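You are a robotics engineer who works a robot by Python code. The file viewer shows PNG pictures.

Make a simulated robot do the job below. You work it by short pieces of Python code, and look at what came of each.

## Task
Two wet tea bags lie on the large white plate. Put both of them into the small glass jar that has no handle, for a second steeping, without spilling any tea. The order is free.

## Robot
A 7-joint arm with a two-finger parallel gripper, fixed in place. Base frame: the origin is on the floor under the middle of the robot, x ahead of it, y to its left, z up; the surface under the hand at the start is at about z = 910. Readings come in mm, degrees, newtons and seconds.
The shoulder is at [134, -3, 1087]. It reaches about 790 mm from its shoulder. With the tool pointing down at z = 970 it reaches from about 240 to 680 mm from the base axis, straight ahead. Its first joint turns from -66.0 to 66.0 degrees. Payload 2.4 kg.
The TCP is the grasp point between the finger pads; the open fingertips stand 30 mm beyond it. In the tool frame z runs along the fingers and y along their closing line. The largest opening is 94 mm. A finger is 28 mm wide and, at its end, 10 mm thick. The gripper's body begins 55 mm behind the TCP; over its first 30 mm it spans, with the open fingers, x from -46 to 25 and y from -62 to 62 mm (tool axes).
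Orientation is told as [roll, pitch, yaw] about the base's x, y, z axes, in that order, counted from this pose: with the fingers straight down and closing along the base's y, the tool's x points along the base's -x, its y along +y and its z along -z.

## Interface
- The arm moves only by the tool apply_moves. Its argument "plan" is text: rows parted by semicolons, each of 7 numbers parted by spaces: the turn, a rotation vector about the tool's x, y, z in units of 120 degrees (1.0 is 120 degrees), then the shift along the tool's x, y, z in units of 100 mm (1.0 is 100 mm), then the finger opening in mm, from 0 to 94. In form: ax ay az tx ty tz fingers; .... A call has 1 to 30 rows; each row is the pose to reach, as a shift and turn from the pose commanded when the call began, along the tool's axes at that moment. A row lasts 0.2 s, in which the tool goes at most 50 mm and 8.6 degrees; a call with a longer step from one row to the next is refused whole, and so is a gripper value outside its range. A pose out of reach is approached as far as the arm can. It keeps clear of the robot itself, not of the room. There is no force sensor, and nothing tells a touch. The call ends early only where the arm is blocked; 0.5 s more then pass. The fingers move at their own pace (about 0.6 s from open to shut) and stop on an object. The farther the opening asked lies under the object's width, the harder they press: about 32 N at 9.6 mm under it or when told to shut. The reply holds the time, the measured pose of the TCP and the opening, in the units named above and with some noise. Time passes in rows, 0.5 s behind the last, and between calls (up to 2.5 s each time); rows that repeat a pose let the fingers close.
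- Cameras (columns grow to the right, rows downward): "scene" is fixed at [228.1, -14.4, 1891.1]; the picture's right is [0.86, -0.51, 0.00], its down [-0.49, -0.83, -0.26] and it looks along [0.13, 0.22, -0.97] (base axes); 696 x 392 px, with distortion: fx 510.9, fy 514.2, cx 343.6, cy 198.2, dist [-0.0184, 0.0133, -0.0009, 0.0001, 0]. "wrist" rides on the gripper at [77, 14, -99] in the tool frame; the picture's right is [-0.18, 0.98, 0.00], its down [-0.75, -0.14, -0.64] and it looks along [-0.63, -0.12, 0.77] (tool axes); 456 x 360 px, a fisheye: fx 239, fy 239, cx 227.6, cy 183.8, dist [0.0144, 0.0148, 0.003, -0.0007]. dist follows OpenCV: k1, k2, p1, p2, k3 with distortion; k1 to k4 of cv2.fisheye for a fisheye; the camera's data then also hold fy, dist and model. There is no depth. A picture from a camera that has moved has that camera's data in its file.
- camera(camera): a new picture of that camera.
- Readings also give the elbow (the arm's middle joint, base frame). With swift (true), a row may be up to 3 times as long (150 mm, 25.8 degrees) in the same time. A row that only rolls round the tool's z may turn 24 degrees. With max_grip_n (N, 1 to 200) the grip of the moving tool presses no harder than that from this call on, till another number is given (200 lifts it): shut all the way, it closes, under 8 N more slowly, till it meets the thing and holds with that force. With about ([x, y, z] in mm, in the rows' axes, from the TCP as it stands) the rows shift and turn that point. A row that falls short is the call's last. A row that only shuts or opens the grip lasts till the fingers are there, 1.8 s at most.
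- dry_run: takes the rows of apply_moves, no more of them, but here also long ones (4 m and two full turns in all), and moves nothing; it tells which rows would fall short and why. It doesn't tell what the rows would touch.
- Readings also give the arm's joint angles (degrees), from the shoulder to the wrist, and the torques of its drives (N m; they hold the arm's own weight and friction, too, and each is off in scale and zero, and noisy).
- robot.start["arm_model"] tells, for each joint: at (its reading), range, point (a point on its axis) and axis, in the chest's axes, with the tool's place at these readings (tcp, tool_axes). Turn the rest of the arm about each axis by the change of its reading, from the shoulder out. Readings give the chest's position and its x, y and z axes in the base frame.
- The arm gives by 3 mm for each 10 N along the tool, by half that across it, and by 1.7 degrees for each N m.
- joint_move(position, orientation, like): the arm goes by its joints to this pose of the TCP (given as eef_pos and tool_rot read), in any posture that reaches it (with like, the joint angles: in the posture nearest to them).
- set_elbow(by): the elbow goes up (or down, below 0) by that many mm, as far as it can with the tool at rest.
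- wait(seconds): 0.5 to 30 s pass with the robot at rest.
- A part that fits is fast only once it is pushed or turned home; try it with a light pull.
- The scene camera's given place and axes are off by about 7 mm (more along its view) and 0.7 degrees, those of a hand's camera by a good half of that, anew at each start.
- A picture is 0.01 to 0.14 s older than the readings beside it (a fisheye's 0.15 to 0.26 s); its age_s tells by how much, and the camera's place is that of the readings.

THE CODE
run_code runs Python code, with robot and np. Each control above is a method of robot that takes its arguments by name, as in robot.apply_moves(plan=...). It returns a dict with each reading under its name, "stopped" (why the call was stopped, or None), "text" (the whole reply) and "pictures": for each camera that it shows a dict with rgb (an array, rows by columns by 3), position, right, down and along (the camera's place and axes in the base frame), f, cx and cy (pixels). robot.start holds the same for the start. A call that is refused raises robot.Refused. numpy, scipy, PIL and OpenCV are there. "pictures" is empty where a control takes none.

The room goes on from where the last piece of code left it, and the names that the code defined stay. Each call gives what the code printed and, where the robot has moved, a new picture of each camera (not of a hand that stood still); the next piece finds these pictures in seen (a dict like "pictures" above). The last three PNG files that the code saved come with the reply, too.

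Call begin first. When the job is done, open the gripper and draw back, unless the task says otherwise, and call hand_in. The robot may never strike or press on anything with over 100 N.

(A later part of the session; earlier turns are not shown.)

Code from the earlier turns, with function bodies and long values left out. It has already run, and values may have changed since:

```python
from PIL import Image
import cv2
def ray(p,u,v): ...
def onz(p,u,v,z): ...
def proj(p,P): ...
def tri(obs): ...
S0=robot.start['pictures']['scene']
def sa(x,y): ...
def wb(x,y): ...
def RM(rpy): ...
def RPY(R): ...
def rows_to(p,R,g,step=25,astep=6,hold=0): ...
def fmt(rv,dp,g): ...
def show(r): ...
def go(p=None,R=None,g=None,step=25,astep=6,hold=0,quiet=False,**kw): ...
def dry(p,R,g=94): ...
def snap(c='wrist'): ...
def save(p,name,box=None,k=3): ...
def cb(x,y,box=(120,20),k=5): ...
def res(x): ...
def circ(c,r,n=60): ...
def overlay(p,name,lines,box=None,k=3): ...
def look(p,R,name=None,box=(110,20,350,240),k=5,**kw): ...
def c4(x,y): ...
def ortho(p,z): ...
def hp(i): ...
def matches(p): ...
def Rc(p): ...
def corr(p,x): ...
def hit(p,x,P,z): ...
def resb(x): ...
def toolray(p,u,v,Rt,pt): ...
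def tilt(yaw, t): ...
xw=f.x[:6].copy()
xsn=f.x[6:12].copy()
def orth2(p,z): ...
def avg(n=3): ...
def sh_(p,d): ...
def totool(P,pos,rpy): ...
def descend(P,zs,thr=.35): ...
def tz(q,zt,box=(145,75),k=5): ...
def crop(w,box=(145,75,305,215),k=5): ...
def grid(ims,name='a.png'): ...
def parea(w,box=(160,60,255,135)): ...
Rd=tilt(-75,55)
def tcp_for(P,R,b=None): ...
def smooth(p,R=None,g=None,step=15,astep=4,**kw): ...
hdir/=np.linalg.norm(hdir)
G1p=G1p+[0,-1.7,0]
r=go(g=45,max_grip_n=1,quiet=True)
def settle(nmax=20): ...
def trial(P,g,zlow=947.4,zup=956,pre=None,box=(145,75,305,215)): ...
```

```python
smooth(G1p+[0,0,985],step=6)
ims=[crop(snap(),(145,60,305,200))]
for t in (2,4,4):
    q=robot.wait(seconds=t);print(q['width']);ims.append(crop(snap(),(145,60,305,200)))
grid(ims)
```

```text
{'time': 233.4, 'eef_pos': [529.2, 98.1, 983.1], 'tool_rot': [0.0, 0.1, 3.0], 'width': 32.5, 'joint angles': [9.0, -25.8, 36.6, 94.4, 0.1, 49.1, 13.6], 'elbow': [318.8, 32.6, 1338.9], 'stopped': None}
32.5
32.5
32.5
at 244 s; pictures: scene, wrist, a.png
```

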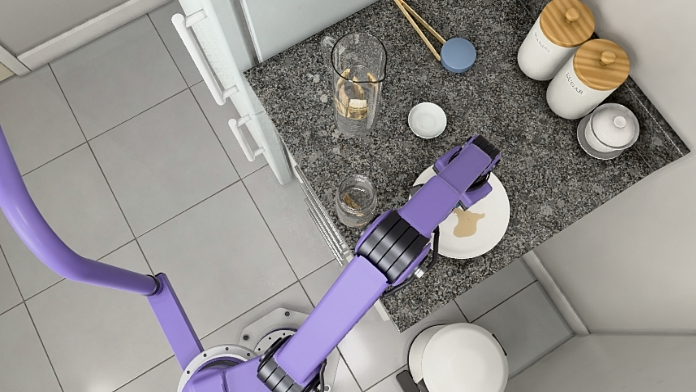

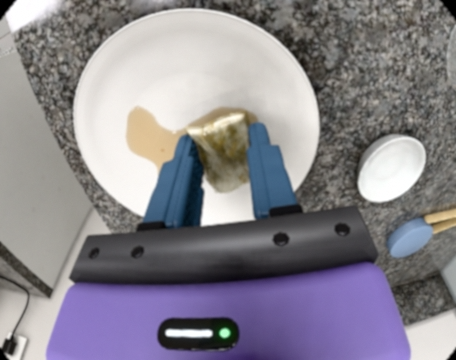

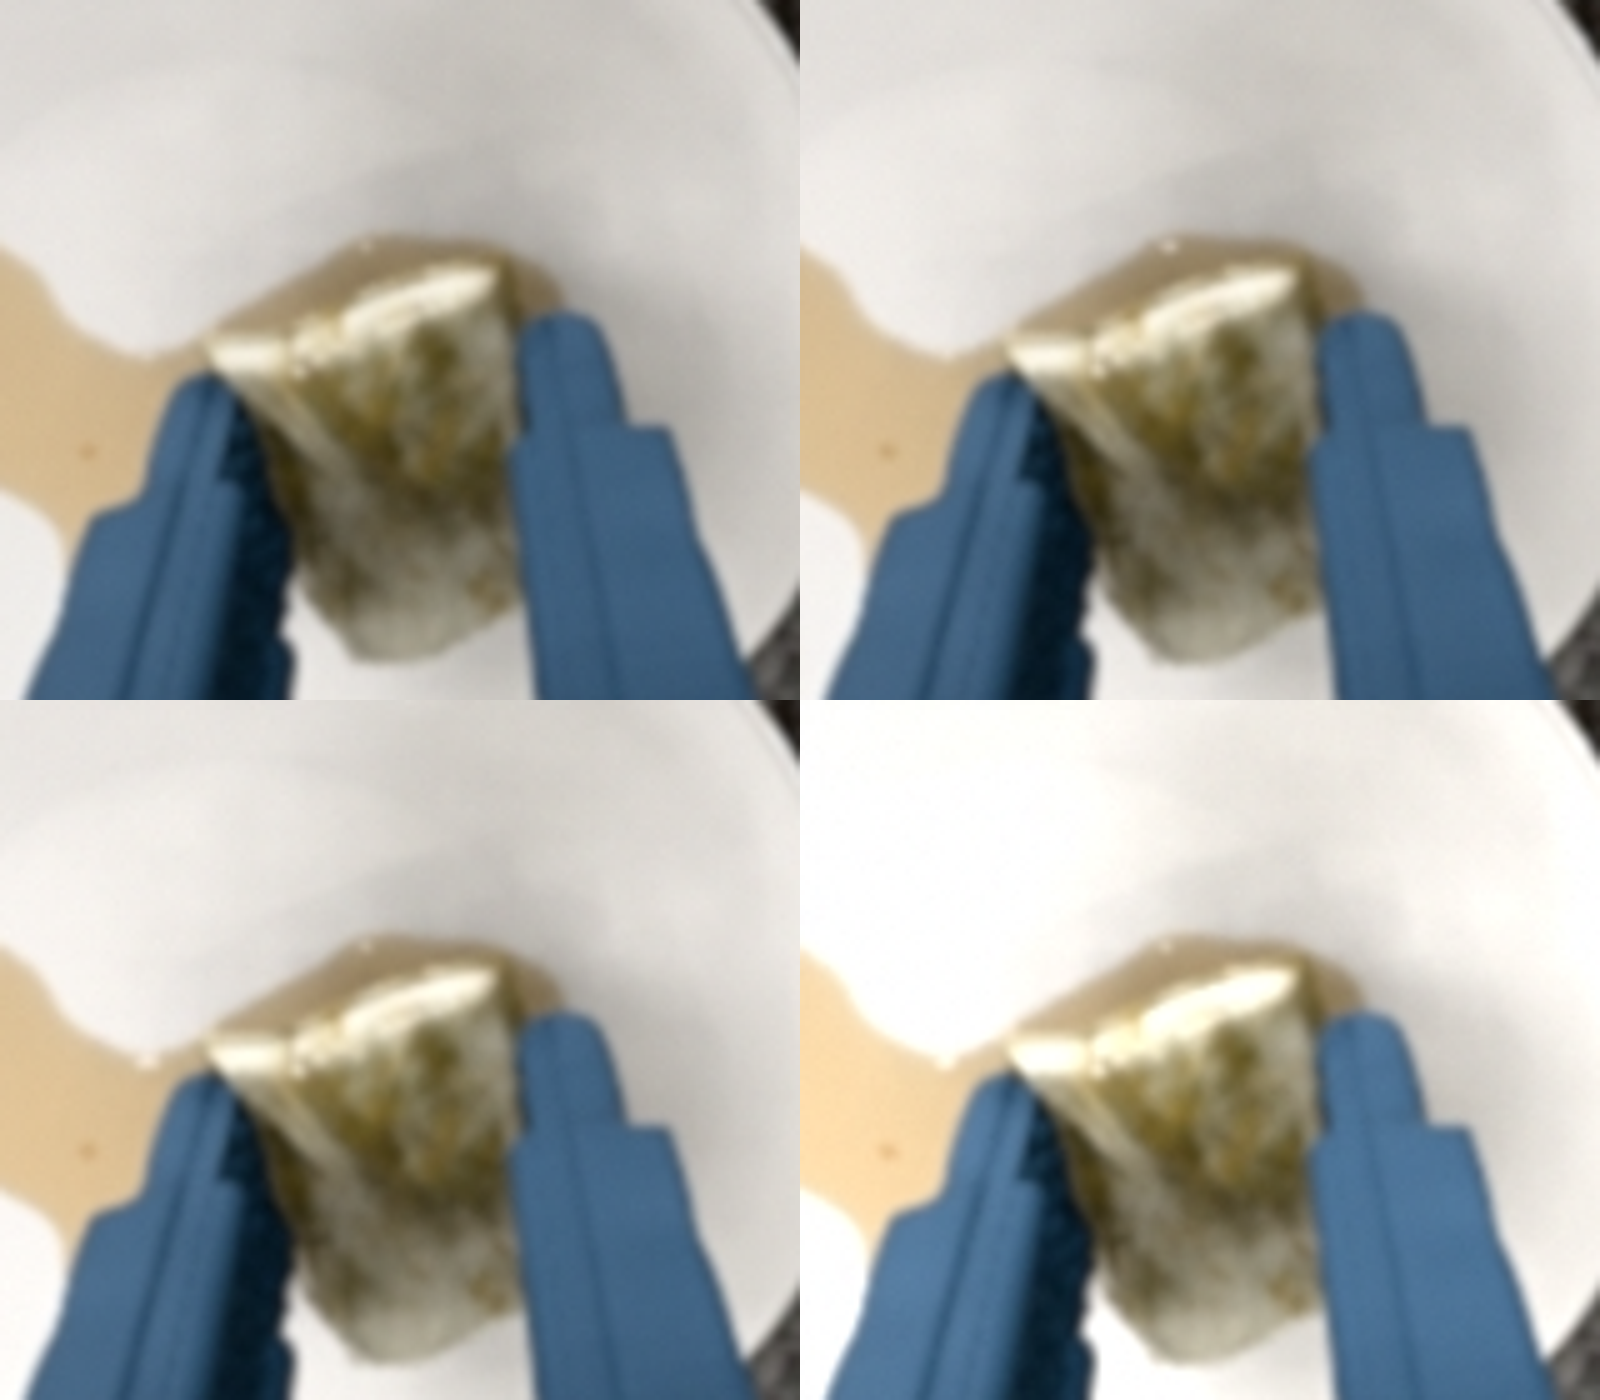

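```python
BAG=np.array([-2,0,25.])
Rh=tilt(-35,25)
smooth(tcp_for([533,88,972],Rh),Rh,astep=3)
ims=[crop(snap(),(145,80,305,220))]
smooth(tcp_for([535,78,975],Rd),Rd,astep=3)
ims.append(crop(snap(),(145,80,305,220)))
Ss=[crop(snap('scene'),(400,150,520,270),6)]
for t in (4,5):
    q=robot.wait(seconds=t);print(q['width']);ims.append(crop(snap(),(145,80,305,220)))
Ss.append(crop(snap('scene'),(400,150,520,270),6))
grid(ims);grid(Ss,'b.png')
```

```text
{'time': 251.3, 'eef_pos': [541.0, 83.2, 995.3], 'tool_rot': [-0.1, 25.0, -35.1], 'width': 32.5, 'joint angles': [7.1, -13.3, 48.5, 73.2, 16.5, 78.1, 35.1], 'elbow': [366.5, 6.7, 1293.0], 'stopped': None}
{'time': 256.6, 'eef_pos': [538.0, 59.4, 991.2], 'tool_rot': [-0.1, 54.7, -75.2], 'width': 32.5, 'joint angles': [12.7, -4.2, 52.3, 82.9, 49.6, 79.6, 41.2], 'elbow': [375.5, -67.4, 1278.0], 'stopped': None}
32.5
32.5
at 266 s; pictures: scene, wrist, a.png, b.png
```

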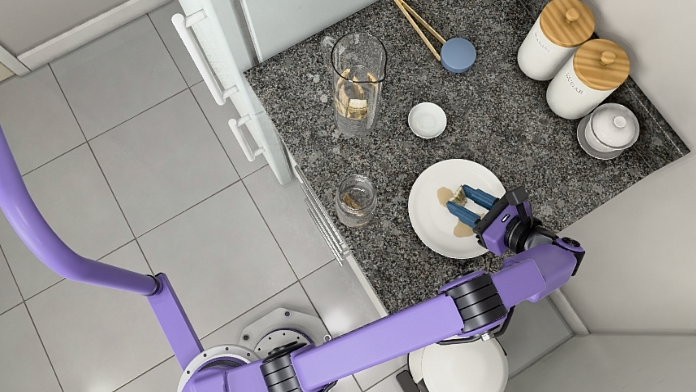

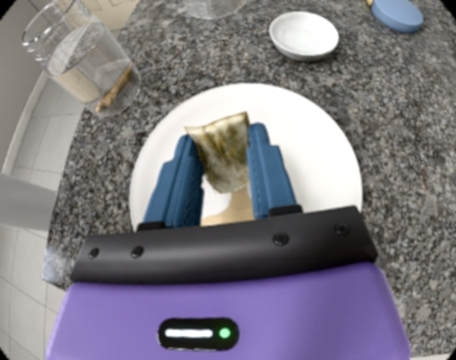

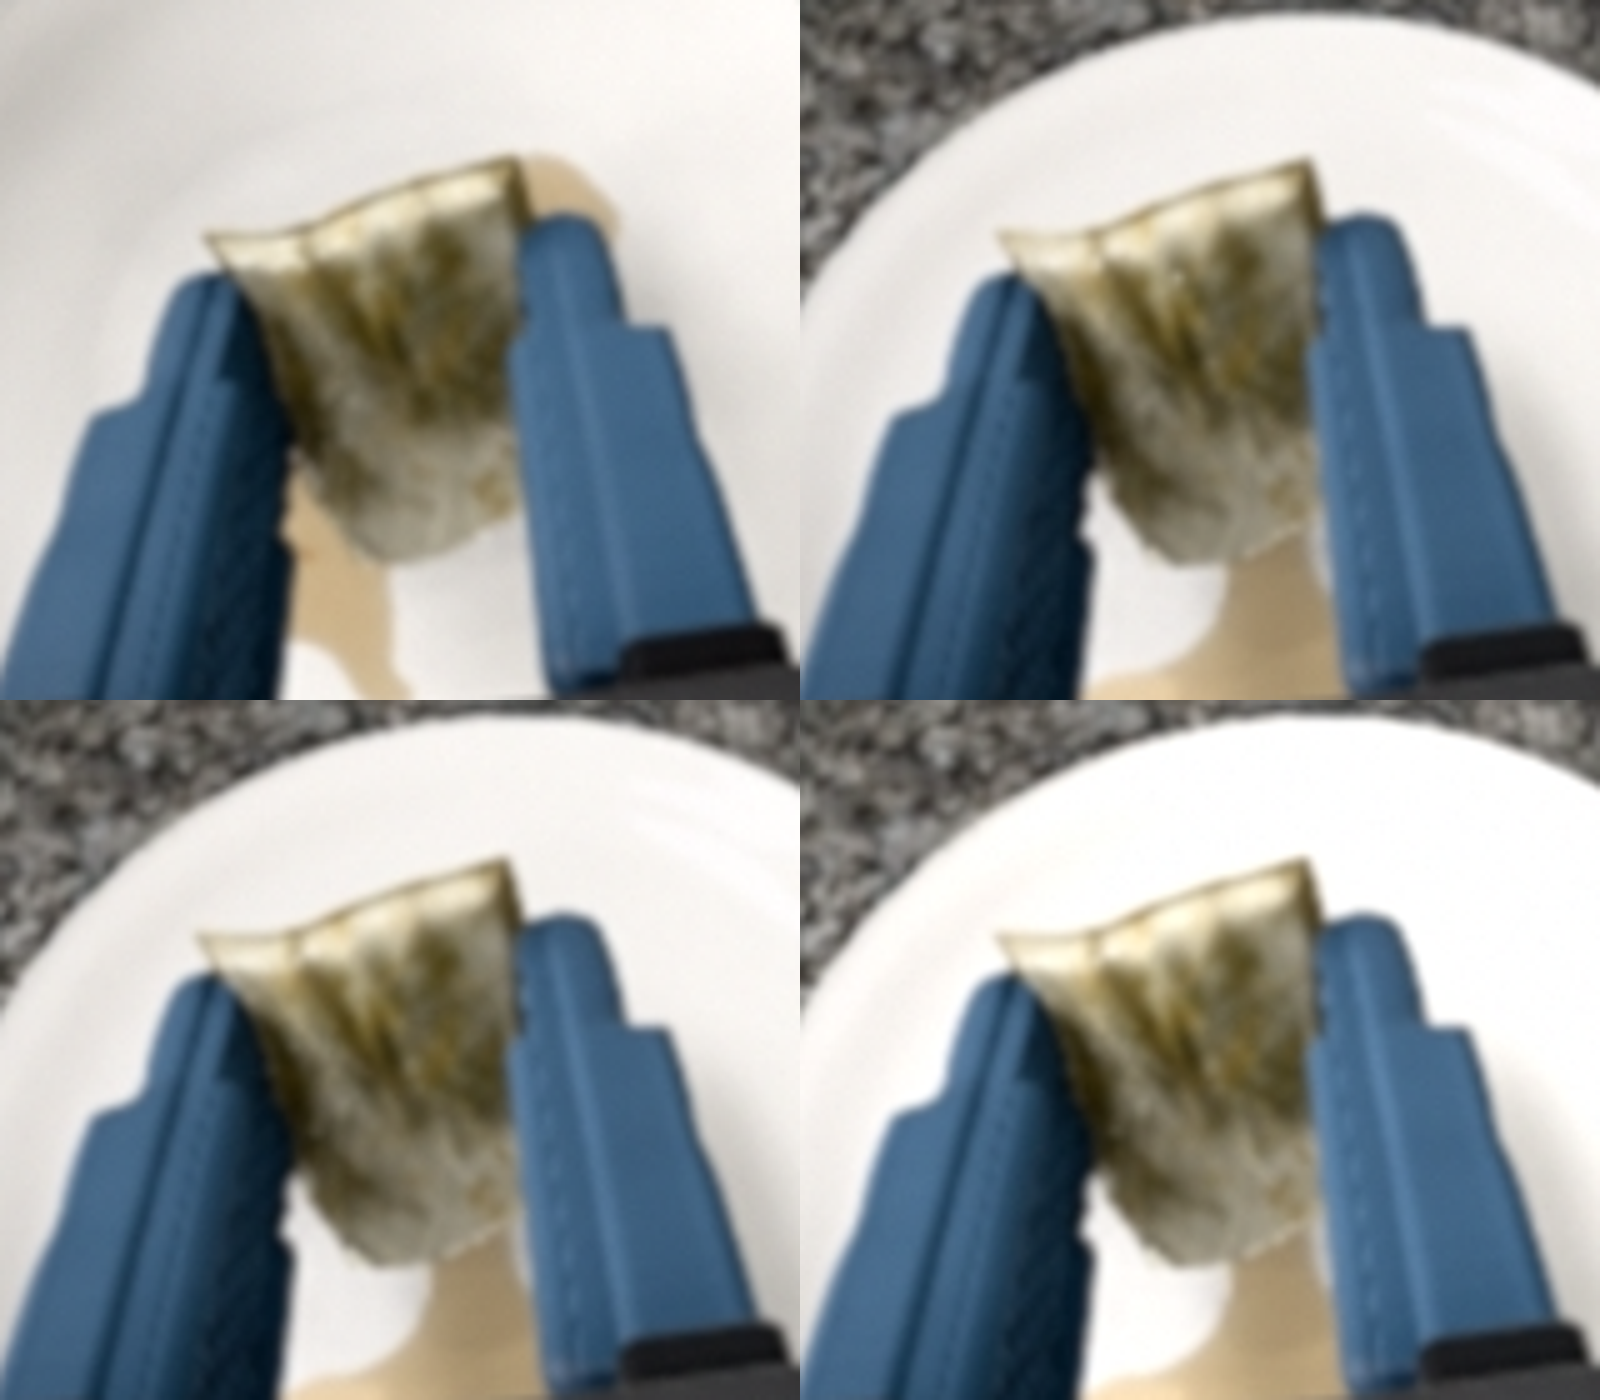

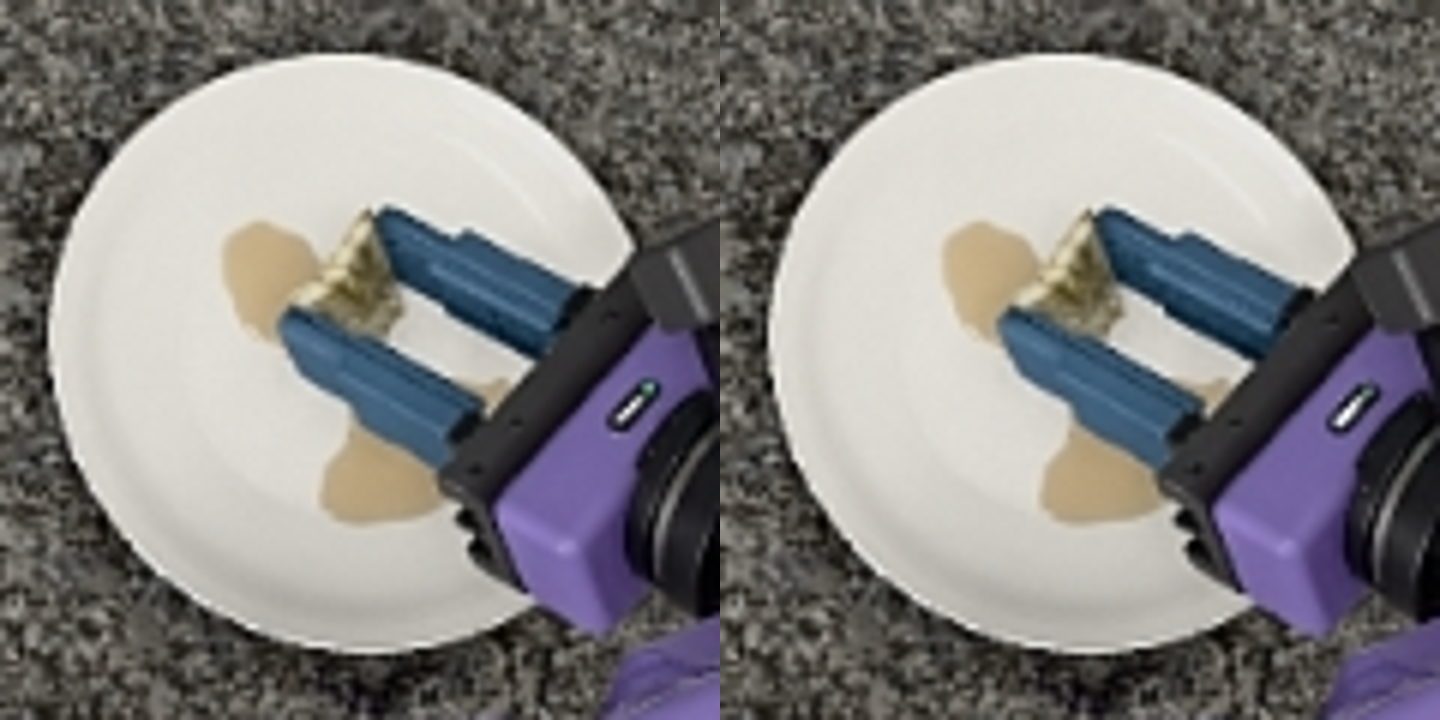

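```python
Pj=np.array([364.8,177,0])+1.5*hdir
smooth(tcp_for([515,90,1085],Rd),Rd,step=10)
smooth(tcp_for(Pj+[0,0,1085],Rd),Rd,step=14)
smooth(tcp_for(Pj+[0,0,1070],Rd),Rd,step=5)
pq=avg(2);print(pq, pq[0]+RM(pq[2])@BAG)
Wj=snap()
overlay(corr(Wj,xw),'a.png',[circ([364.8,177,1035.4],31.7,36)],(130,70,320,240),6)
save(snap('scene'),'b.png',(310,150,430,270),8)
```

```text
{'time': 269.6, 'eef_pos': [519.7, 71.8, 1100.5], 'tool_rot': [-0.3, 54.7, -75.4], 'width': 32.5, 'joint angles': [15.5, -9.1, 36.4, 86.4, 49.7, 86.5, 51.8], 'elbow': [321.3, -58.0, 1337.3], 'stopped': None}
{'time': 273.9, 'eef_pos': [368.4, 159.7, 1100.1], 'tool_rot': [-0.3, 54.7, -75.4], 'width': 32.5, 'joint angles': [9.5, -14.8, 11.4, 127.8, 59.2, 69.7, 43.6], 'elbow': [215.6, -11.8, 1397.9], 'stopped': None}
{'time': 275.2, 'eef_pos': [369.4, 160.3, 1084.8], 'tool_rot': [-0.4, 54.9, -75.5], 'width': 32.5, 'joint angles': [9.4, -14.7, 13.7, 128.9, 60.3, 68.1, 40.5], 'elbow': [226.9, -13.2, 1395.3], 'stopped': None}
(array([ 369.35,  160.3 , 1085.  ]), array([-0.45,  0.05, -5.29, -2.5 ,  0.48,  0.65, -0.04]), array([ -0.4,  54.7, -75.3])) [ 364.3   178.87 1068.92]
at 276 s; pictures: scene, wrist, a.png, b.png
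```

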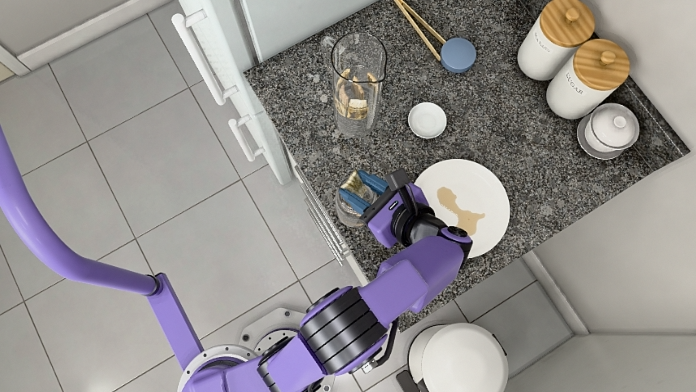

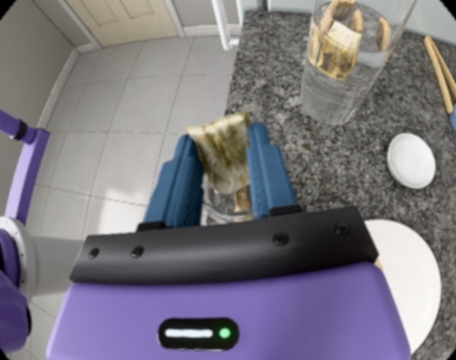

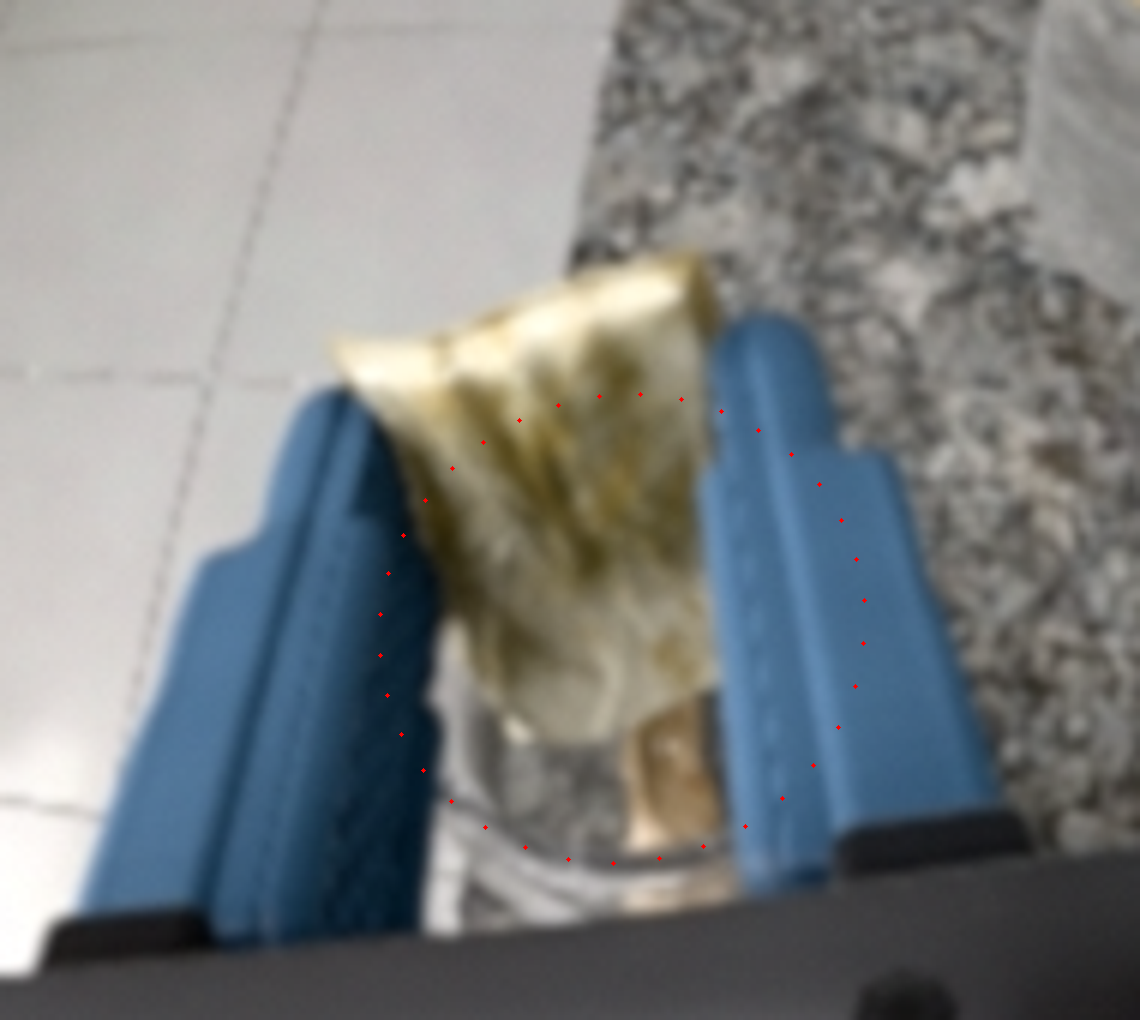

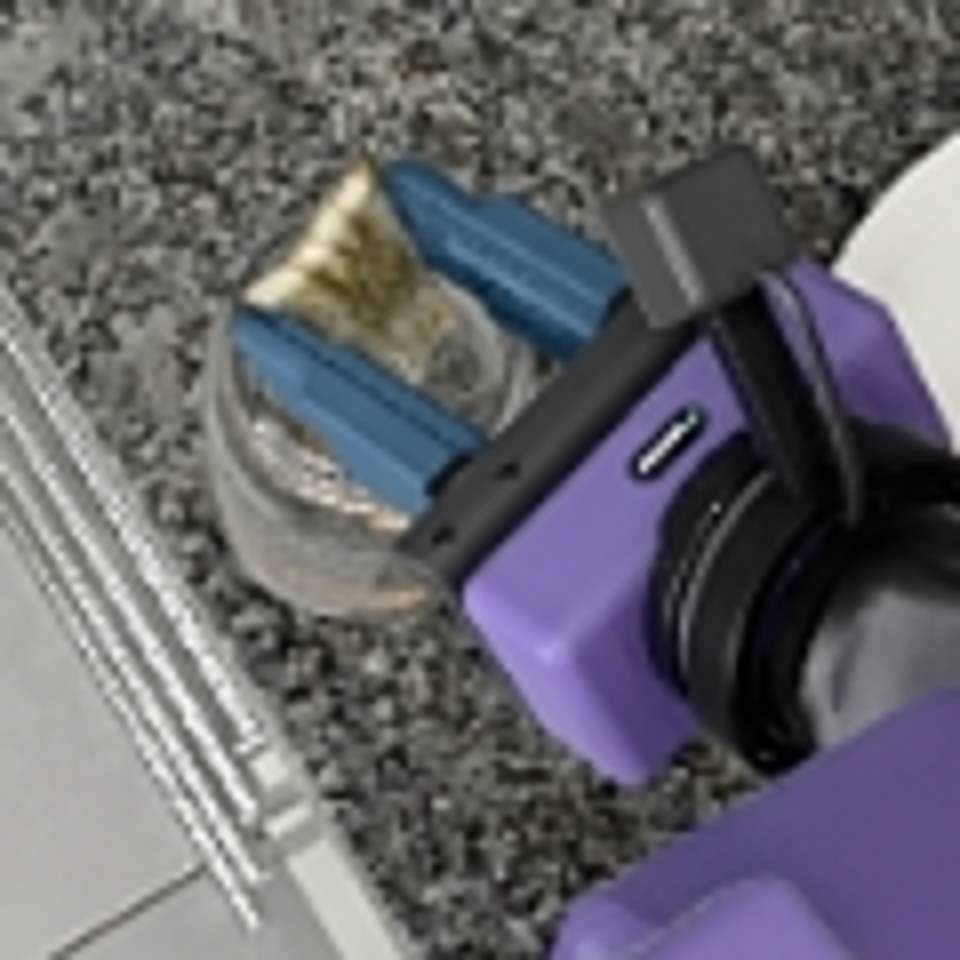

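```python
Pj=np.array([364.8,177,0])+0.*hdir
smooth(tcp_for(Pj+[0,0,1054],Rd),Rd,step=4)
pq=avg(1);print(pq, pq[0]+RM(pq[2])@BAG)
ims=[crop(snap(),(145,80,305,220))]
go(g=47,hold=2)
robot.wait(seconds=1.5)
ims.append(crop(snap(),(145,80,305,220)));grid(ims)
save(snap('scene'),'b.png',(310,150,430,270),8)
```

```text
{'time': 278.1, 'eef_pos': [368.4, 158.3, 1069.7], 'tool_rot': [-0.4, 54.7, -75.3], 'width': 32.5, 'joint angles': [9.5, -14.4, 16.3, 129.7, 61.4, 66.5, 37.0], 'elbow': [240.2, -13.6, 1392.9], 'stopped': None}
(array([ 368.2,  158.4, 1069.7]), array([-0.46,  0.08, -5.48, -2.33,  0.43,  0.68, -0.04]), array([ -0.4,  54.7, -75.3])) [ 363.15  176.97 1053.62]
{'time': 279.8, 'eef_pos': [368.5, 158.3, 1069.6], 'tool_rot': [0.3, 55.3, -74.9], 'width': 47.4, 'joint angles': [9.6, -14.4, 16.4, 129.9, 61.9, 66.5, 36.2], 'elbow': [240.2, -12.1, 1394.4], 'stopped': None}
cmd [ 369.8   158.33 1069.98] [ -0.  55. -75.]
at 281 s; pictures: scene, wrist, a.png, b.png
```

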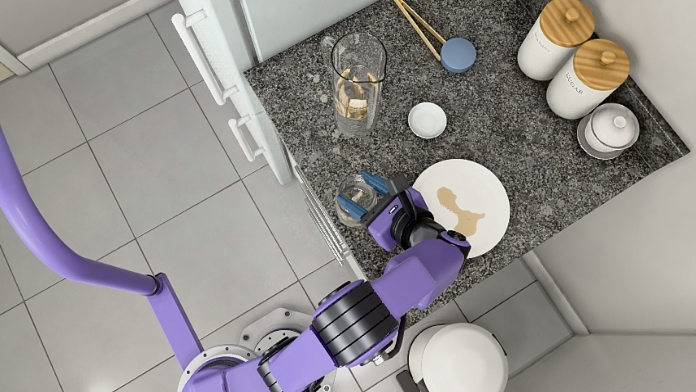

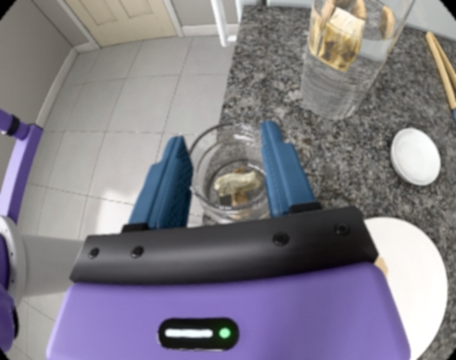

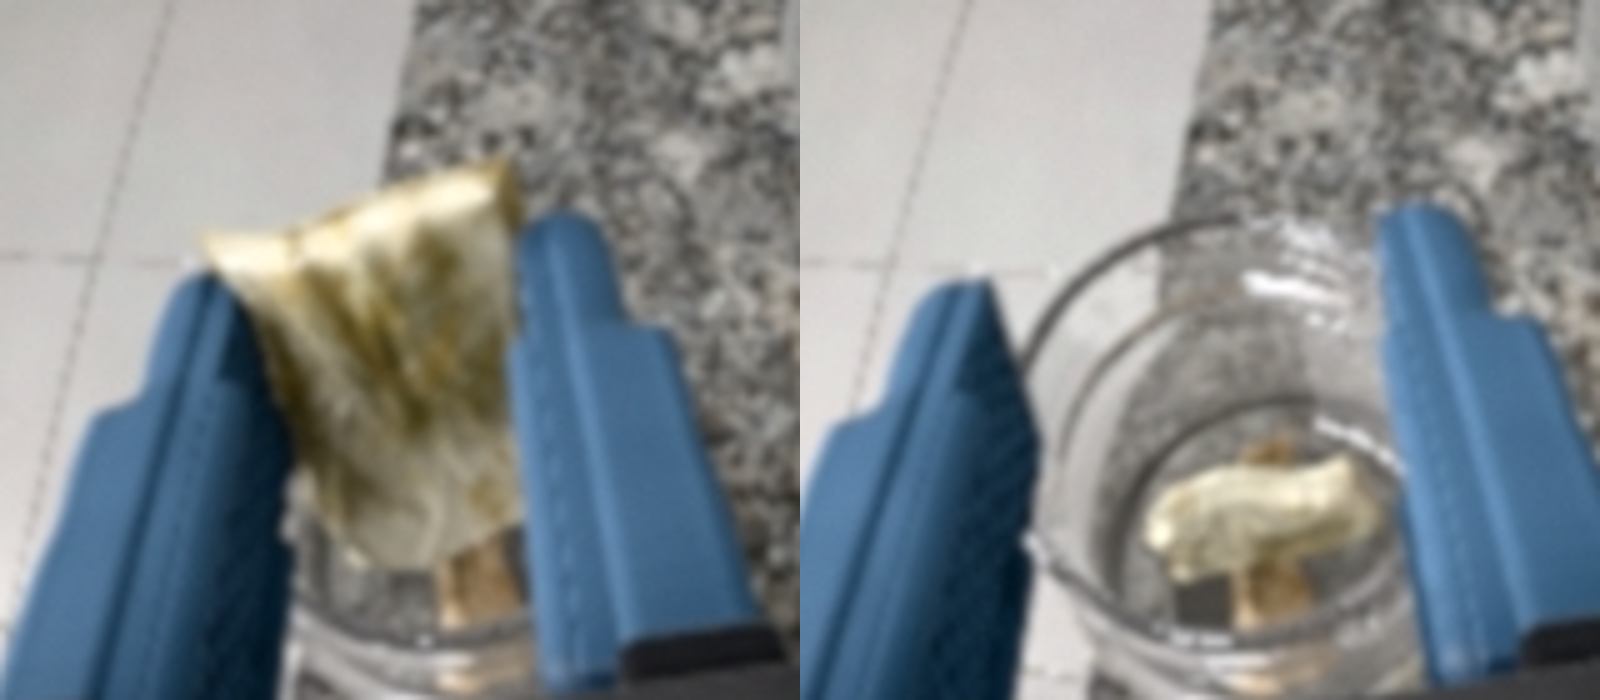

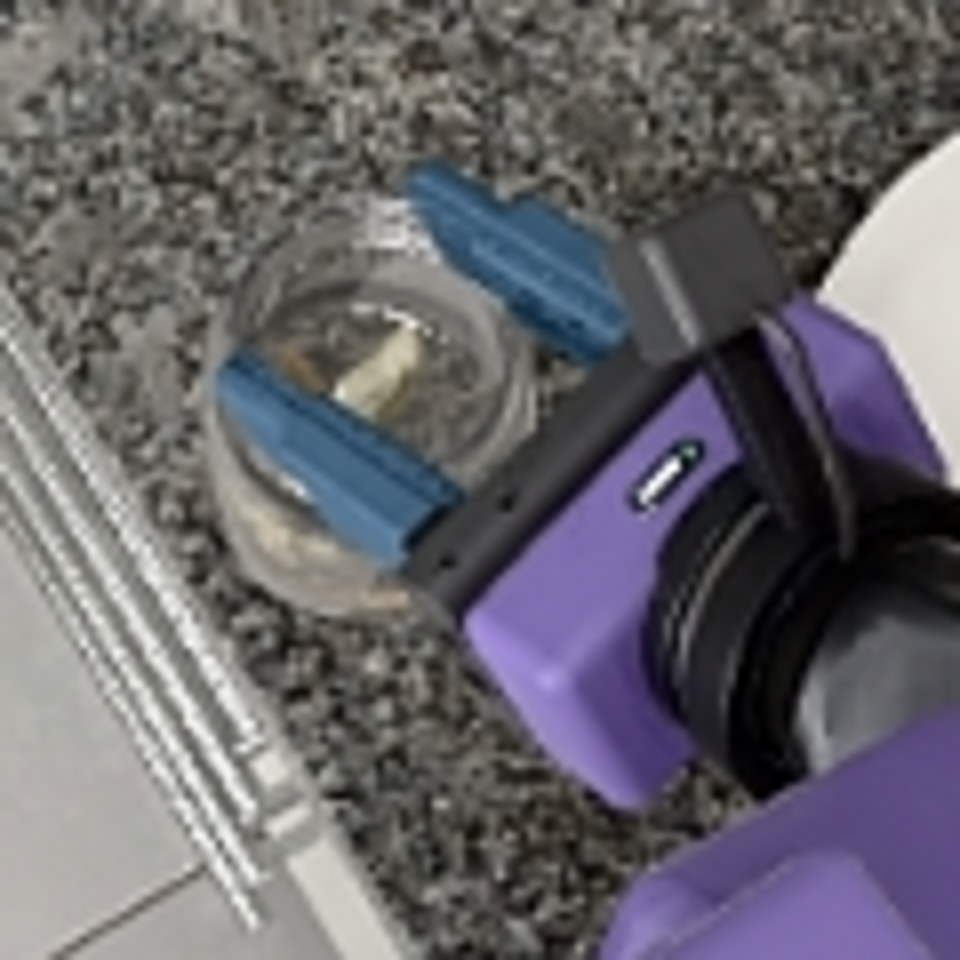

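```python
smooth(tcp_for(Pj+[0,0,1120],Rd),Rd,step=12)
go(g=94,hold=2,max_grip_n=200)
smooth([430,20,1130],Rd,step=20)
Wf=snap();save(Wf,'b.png',(60,0,400,230),4)
smooth([340,-40,1200],RM([0,0,-30]),step=20,astep=5)
robot.wait(seconds=3)
Sf=snap('scene')
grid([crop(S0,(310,0,560,280),3),crop(Sf,(310,0,560,280),3)])
```

```text
{'time': 283.4, 'eef_pos': [368.2, 158.0, 1133.6], 'tool_rot': [0.3, 55.2, -74.9], 'width': 47.5, 'joint angles': [9.5, -14.3, 6.6, 125.0, 57.2, 74.1, 49.9], 'elbow': [193.3, -16.2, 1405.5], 'stopped': None}
{'time': 284.5, 'eef_pos': [368.3, 158.1, 1133.6], 'tool_rot': [0.3, 55.2, -74.9], 'width': 93.7, 'joint angles': [9.5, -14.3, 6.6, 124.9, 57.2, 74.1, 49.9], 'elbow': [193.3, -16.2, 1405.5], 'stopped': None}
cmd [ 369.8   158.33 1135.98] [ -0.  55. -75.]
{'time': 287.2, 'eef_pos': [429.8, 19.6, 1130.2], 'tool_rot': [0.5, 55.2, -74.9], 'width': 93.7, 'joint angles': [21.8, -7.6, 20.4, 106.6, 46.0, 88.5, 44.1], 'elbow': [246.4, -79.8, 1383.8], 'stopped': None}
{'time': 291.7, 'eef_pos': [340.7, -40.5, 1199.1], 'tool_rot': [0.2, -0.2, -29.9], 'width': 93.7, 'joint angles': [20.3, -21.8, -16.3, 114.0, 0.1, 82.1, 31.5], 'elbow': [68.4, -48.9, 1409.0], 'stopped': None}
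at 295 s; pictures: scene, wrist, b.png, a.png
```

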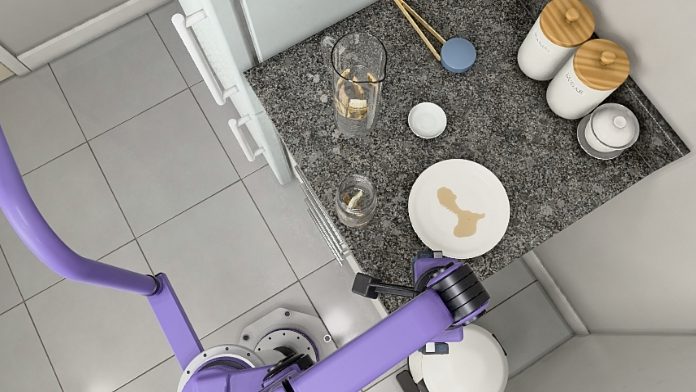

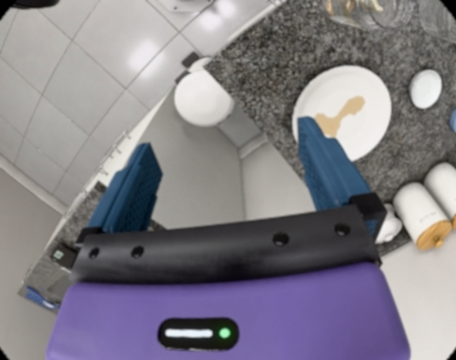

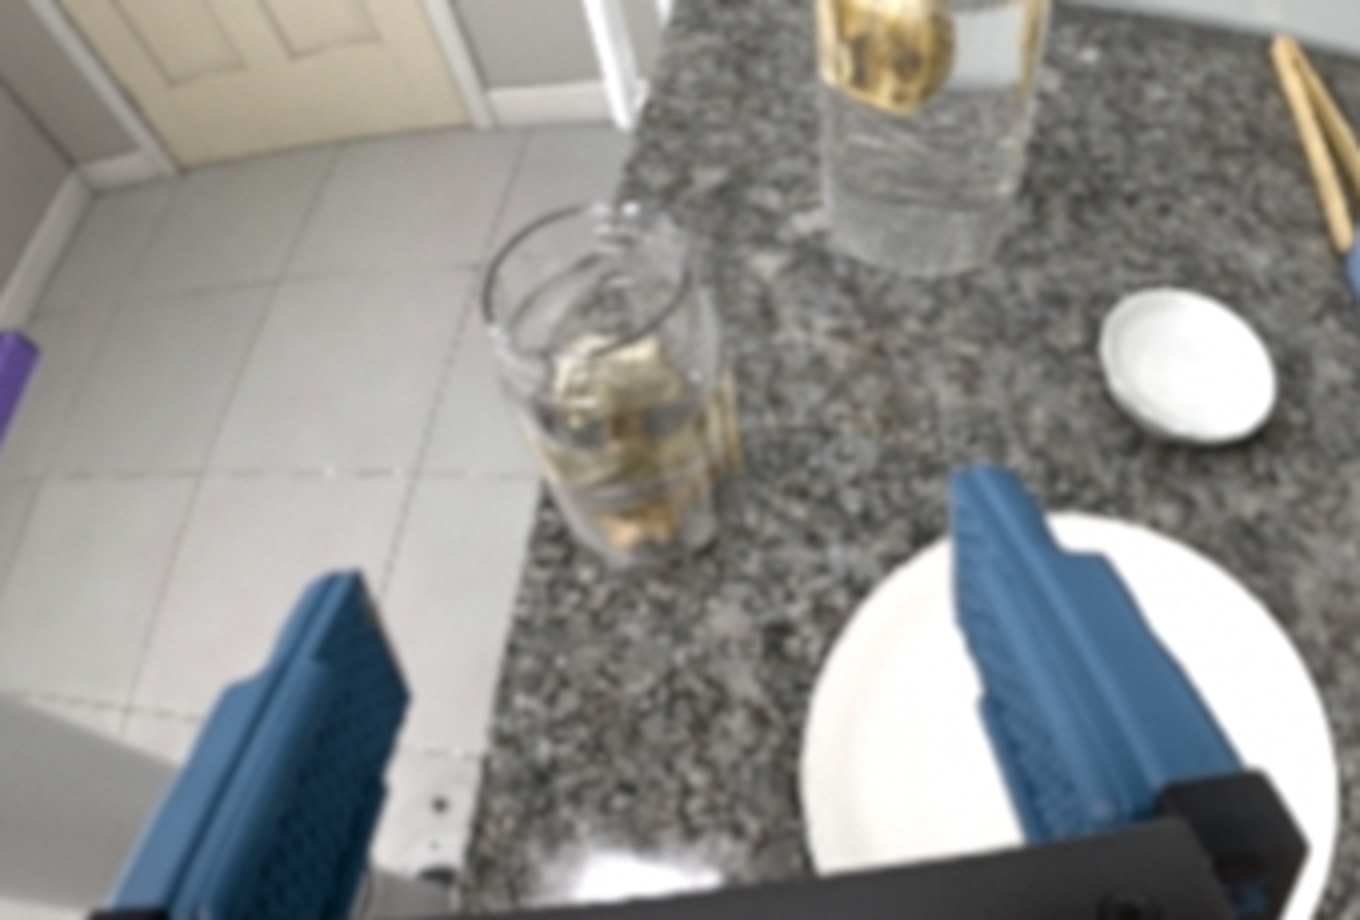

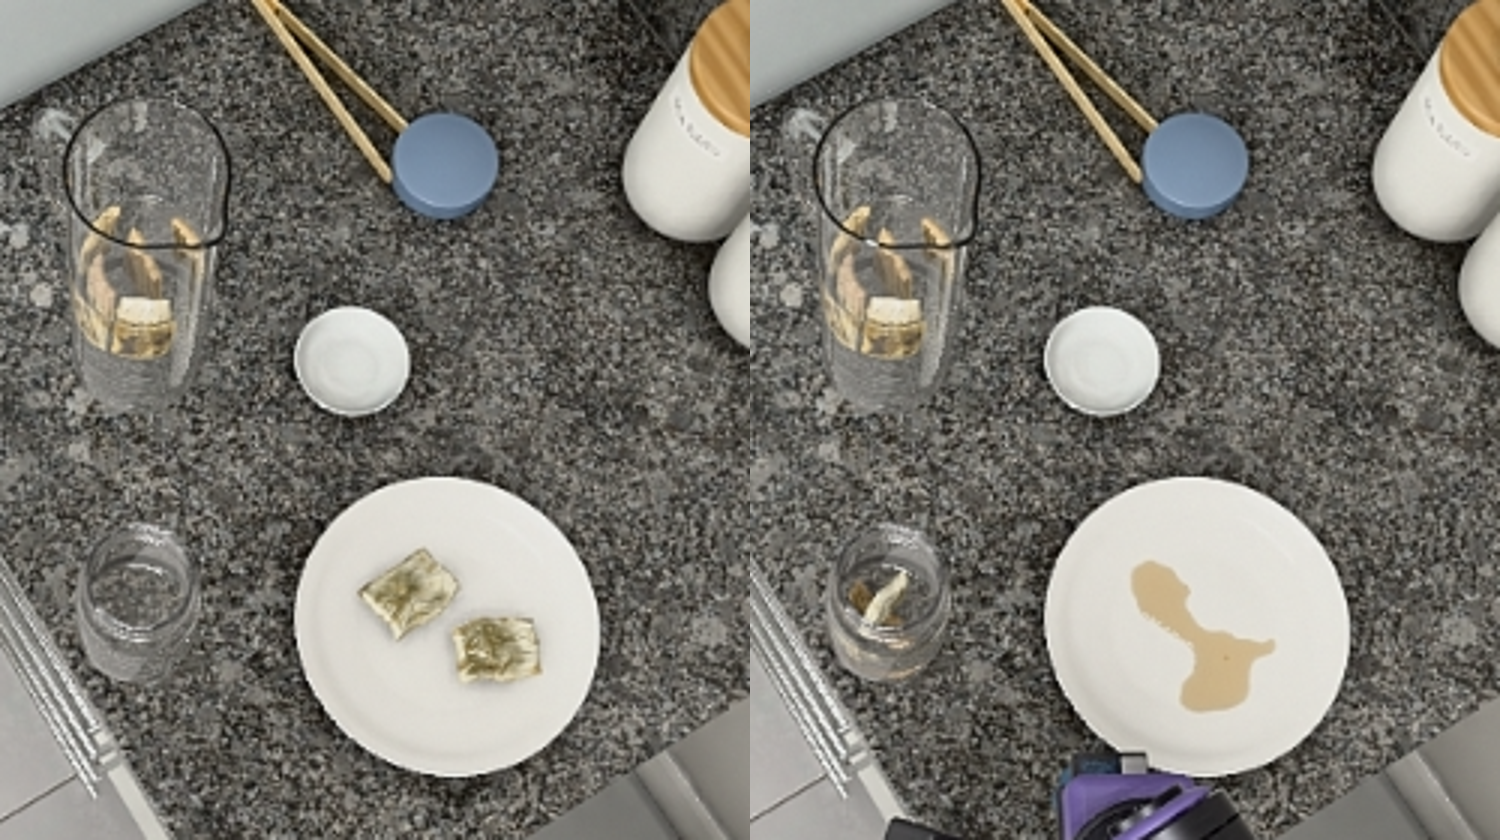

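```python
A=S0['rgb'].astype(float);B=np.mean([snap('scene')['rgb'].astype(float) for i in range(4)],0)
for c in range(3):
    k=np.polyfit(B[20:150,470:520,c].ravel(),A[20:150,470:520,c].ravel(),1);B[...,c]=np.polyval(k,B[...,c])
D=np.abs(cv2.GaussianBlur(A-B,(0,0),1)).max(2)
Image.fromarray(np.clip(D[100:300,310:560]*8,0,255).astype(np.uint8)).resize((1250,1000),Image.BICUBIC).save('a.png')
print([onz(corr(S0,xsn),310+(x-750)/3,y/3,918) for x,y in [(1140,562),(1215,712),(1275,645),(1182,690)]])
```

```text
[array([535.36, 123.46, 918.  ]), array([521.16,  13.64, 918.  ]), array([580.59,  29.91, 918.  ]), array([510.78,  36.94, 918.  ])]
at 295 s; pictures: a.png
```

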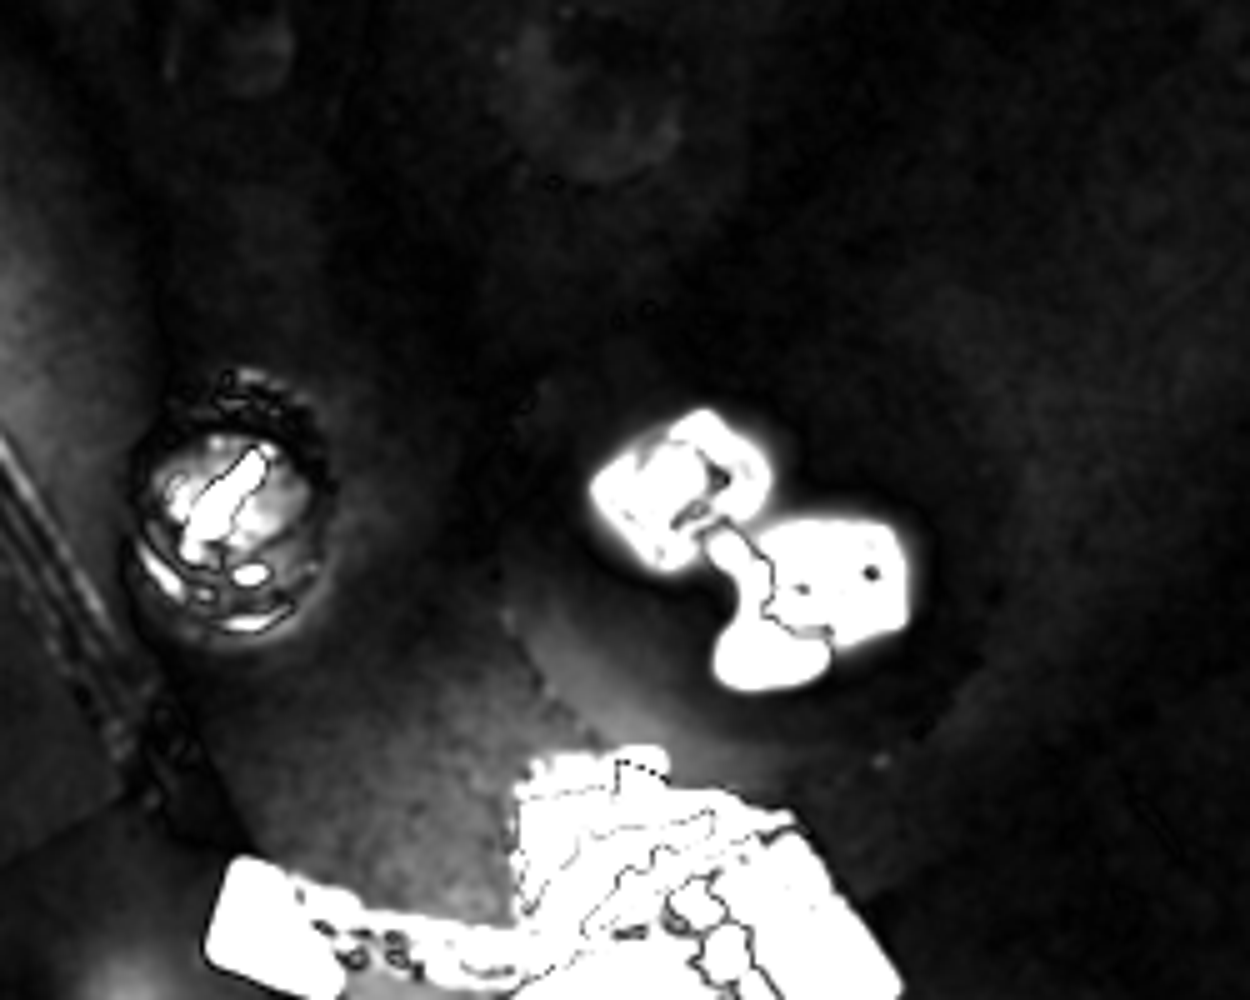

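Request:
hand_in()

```text
Handed in.
```

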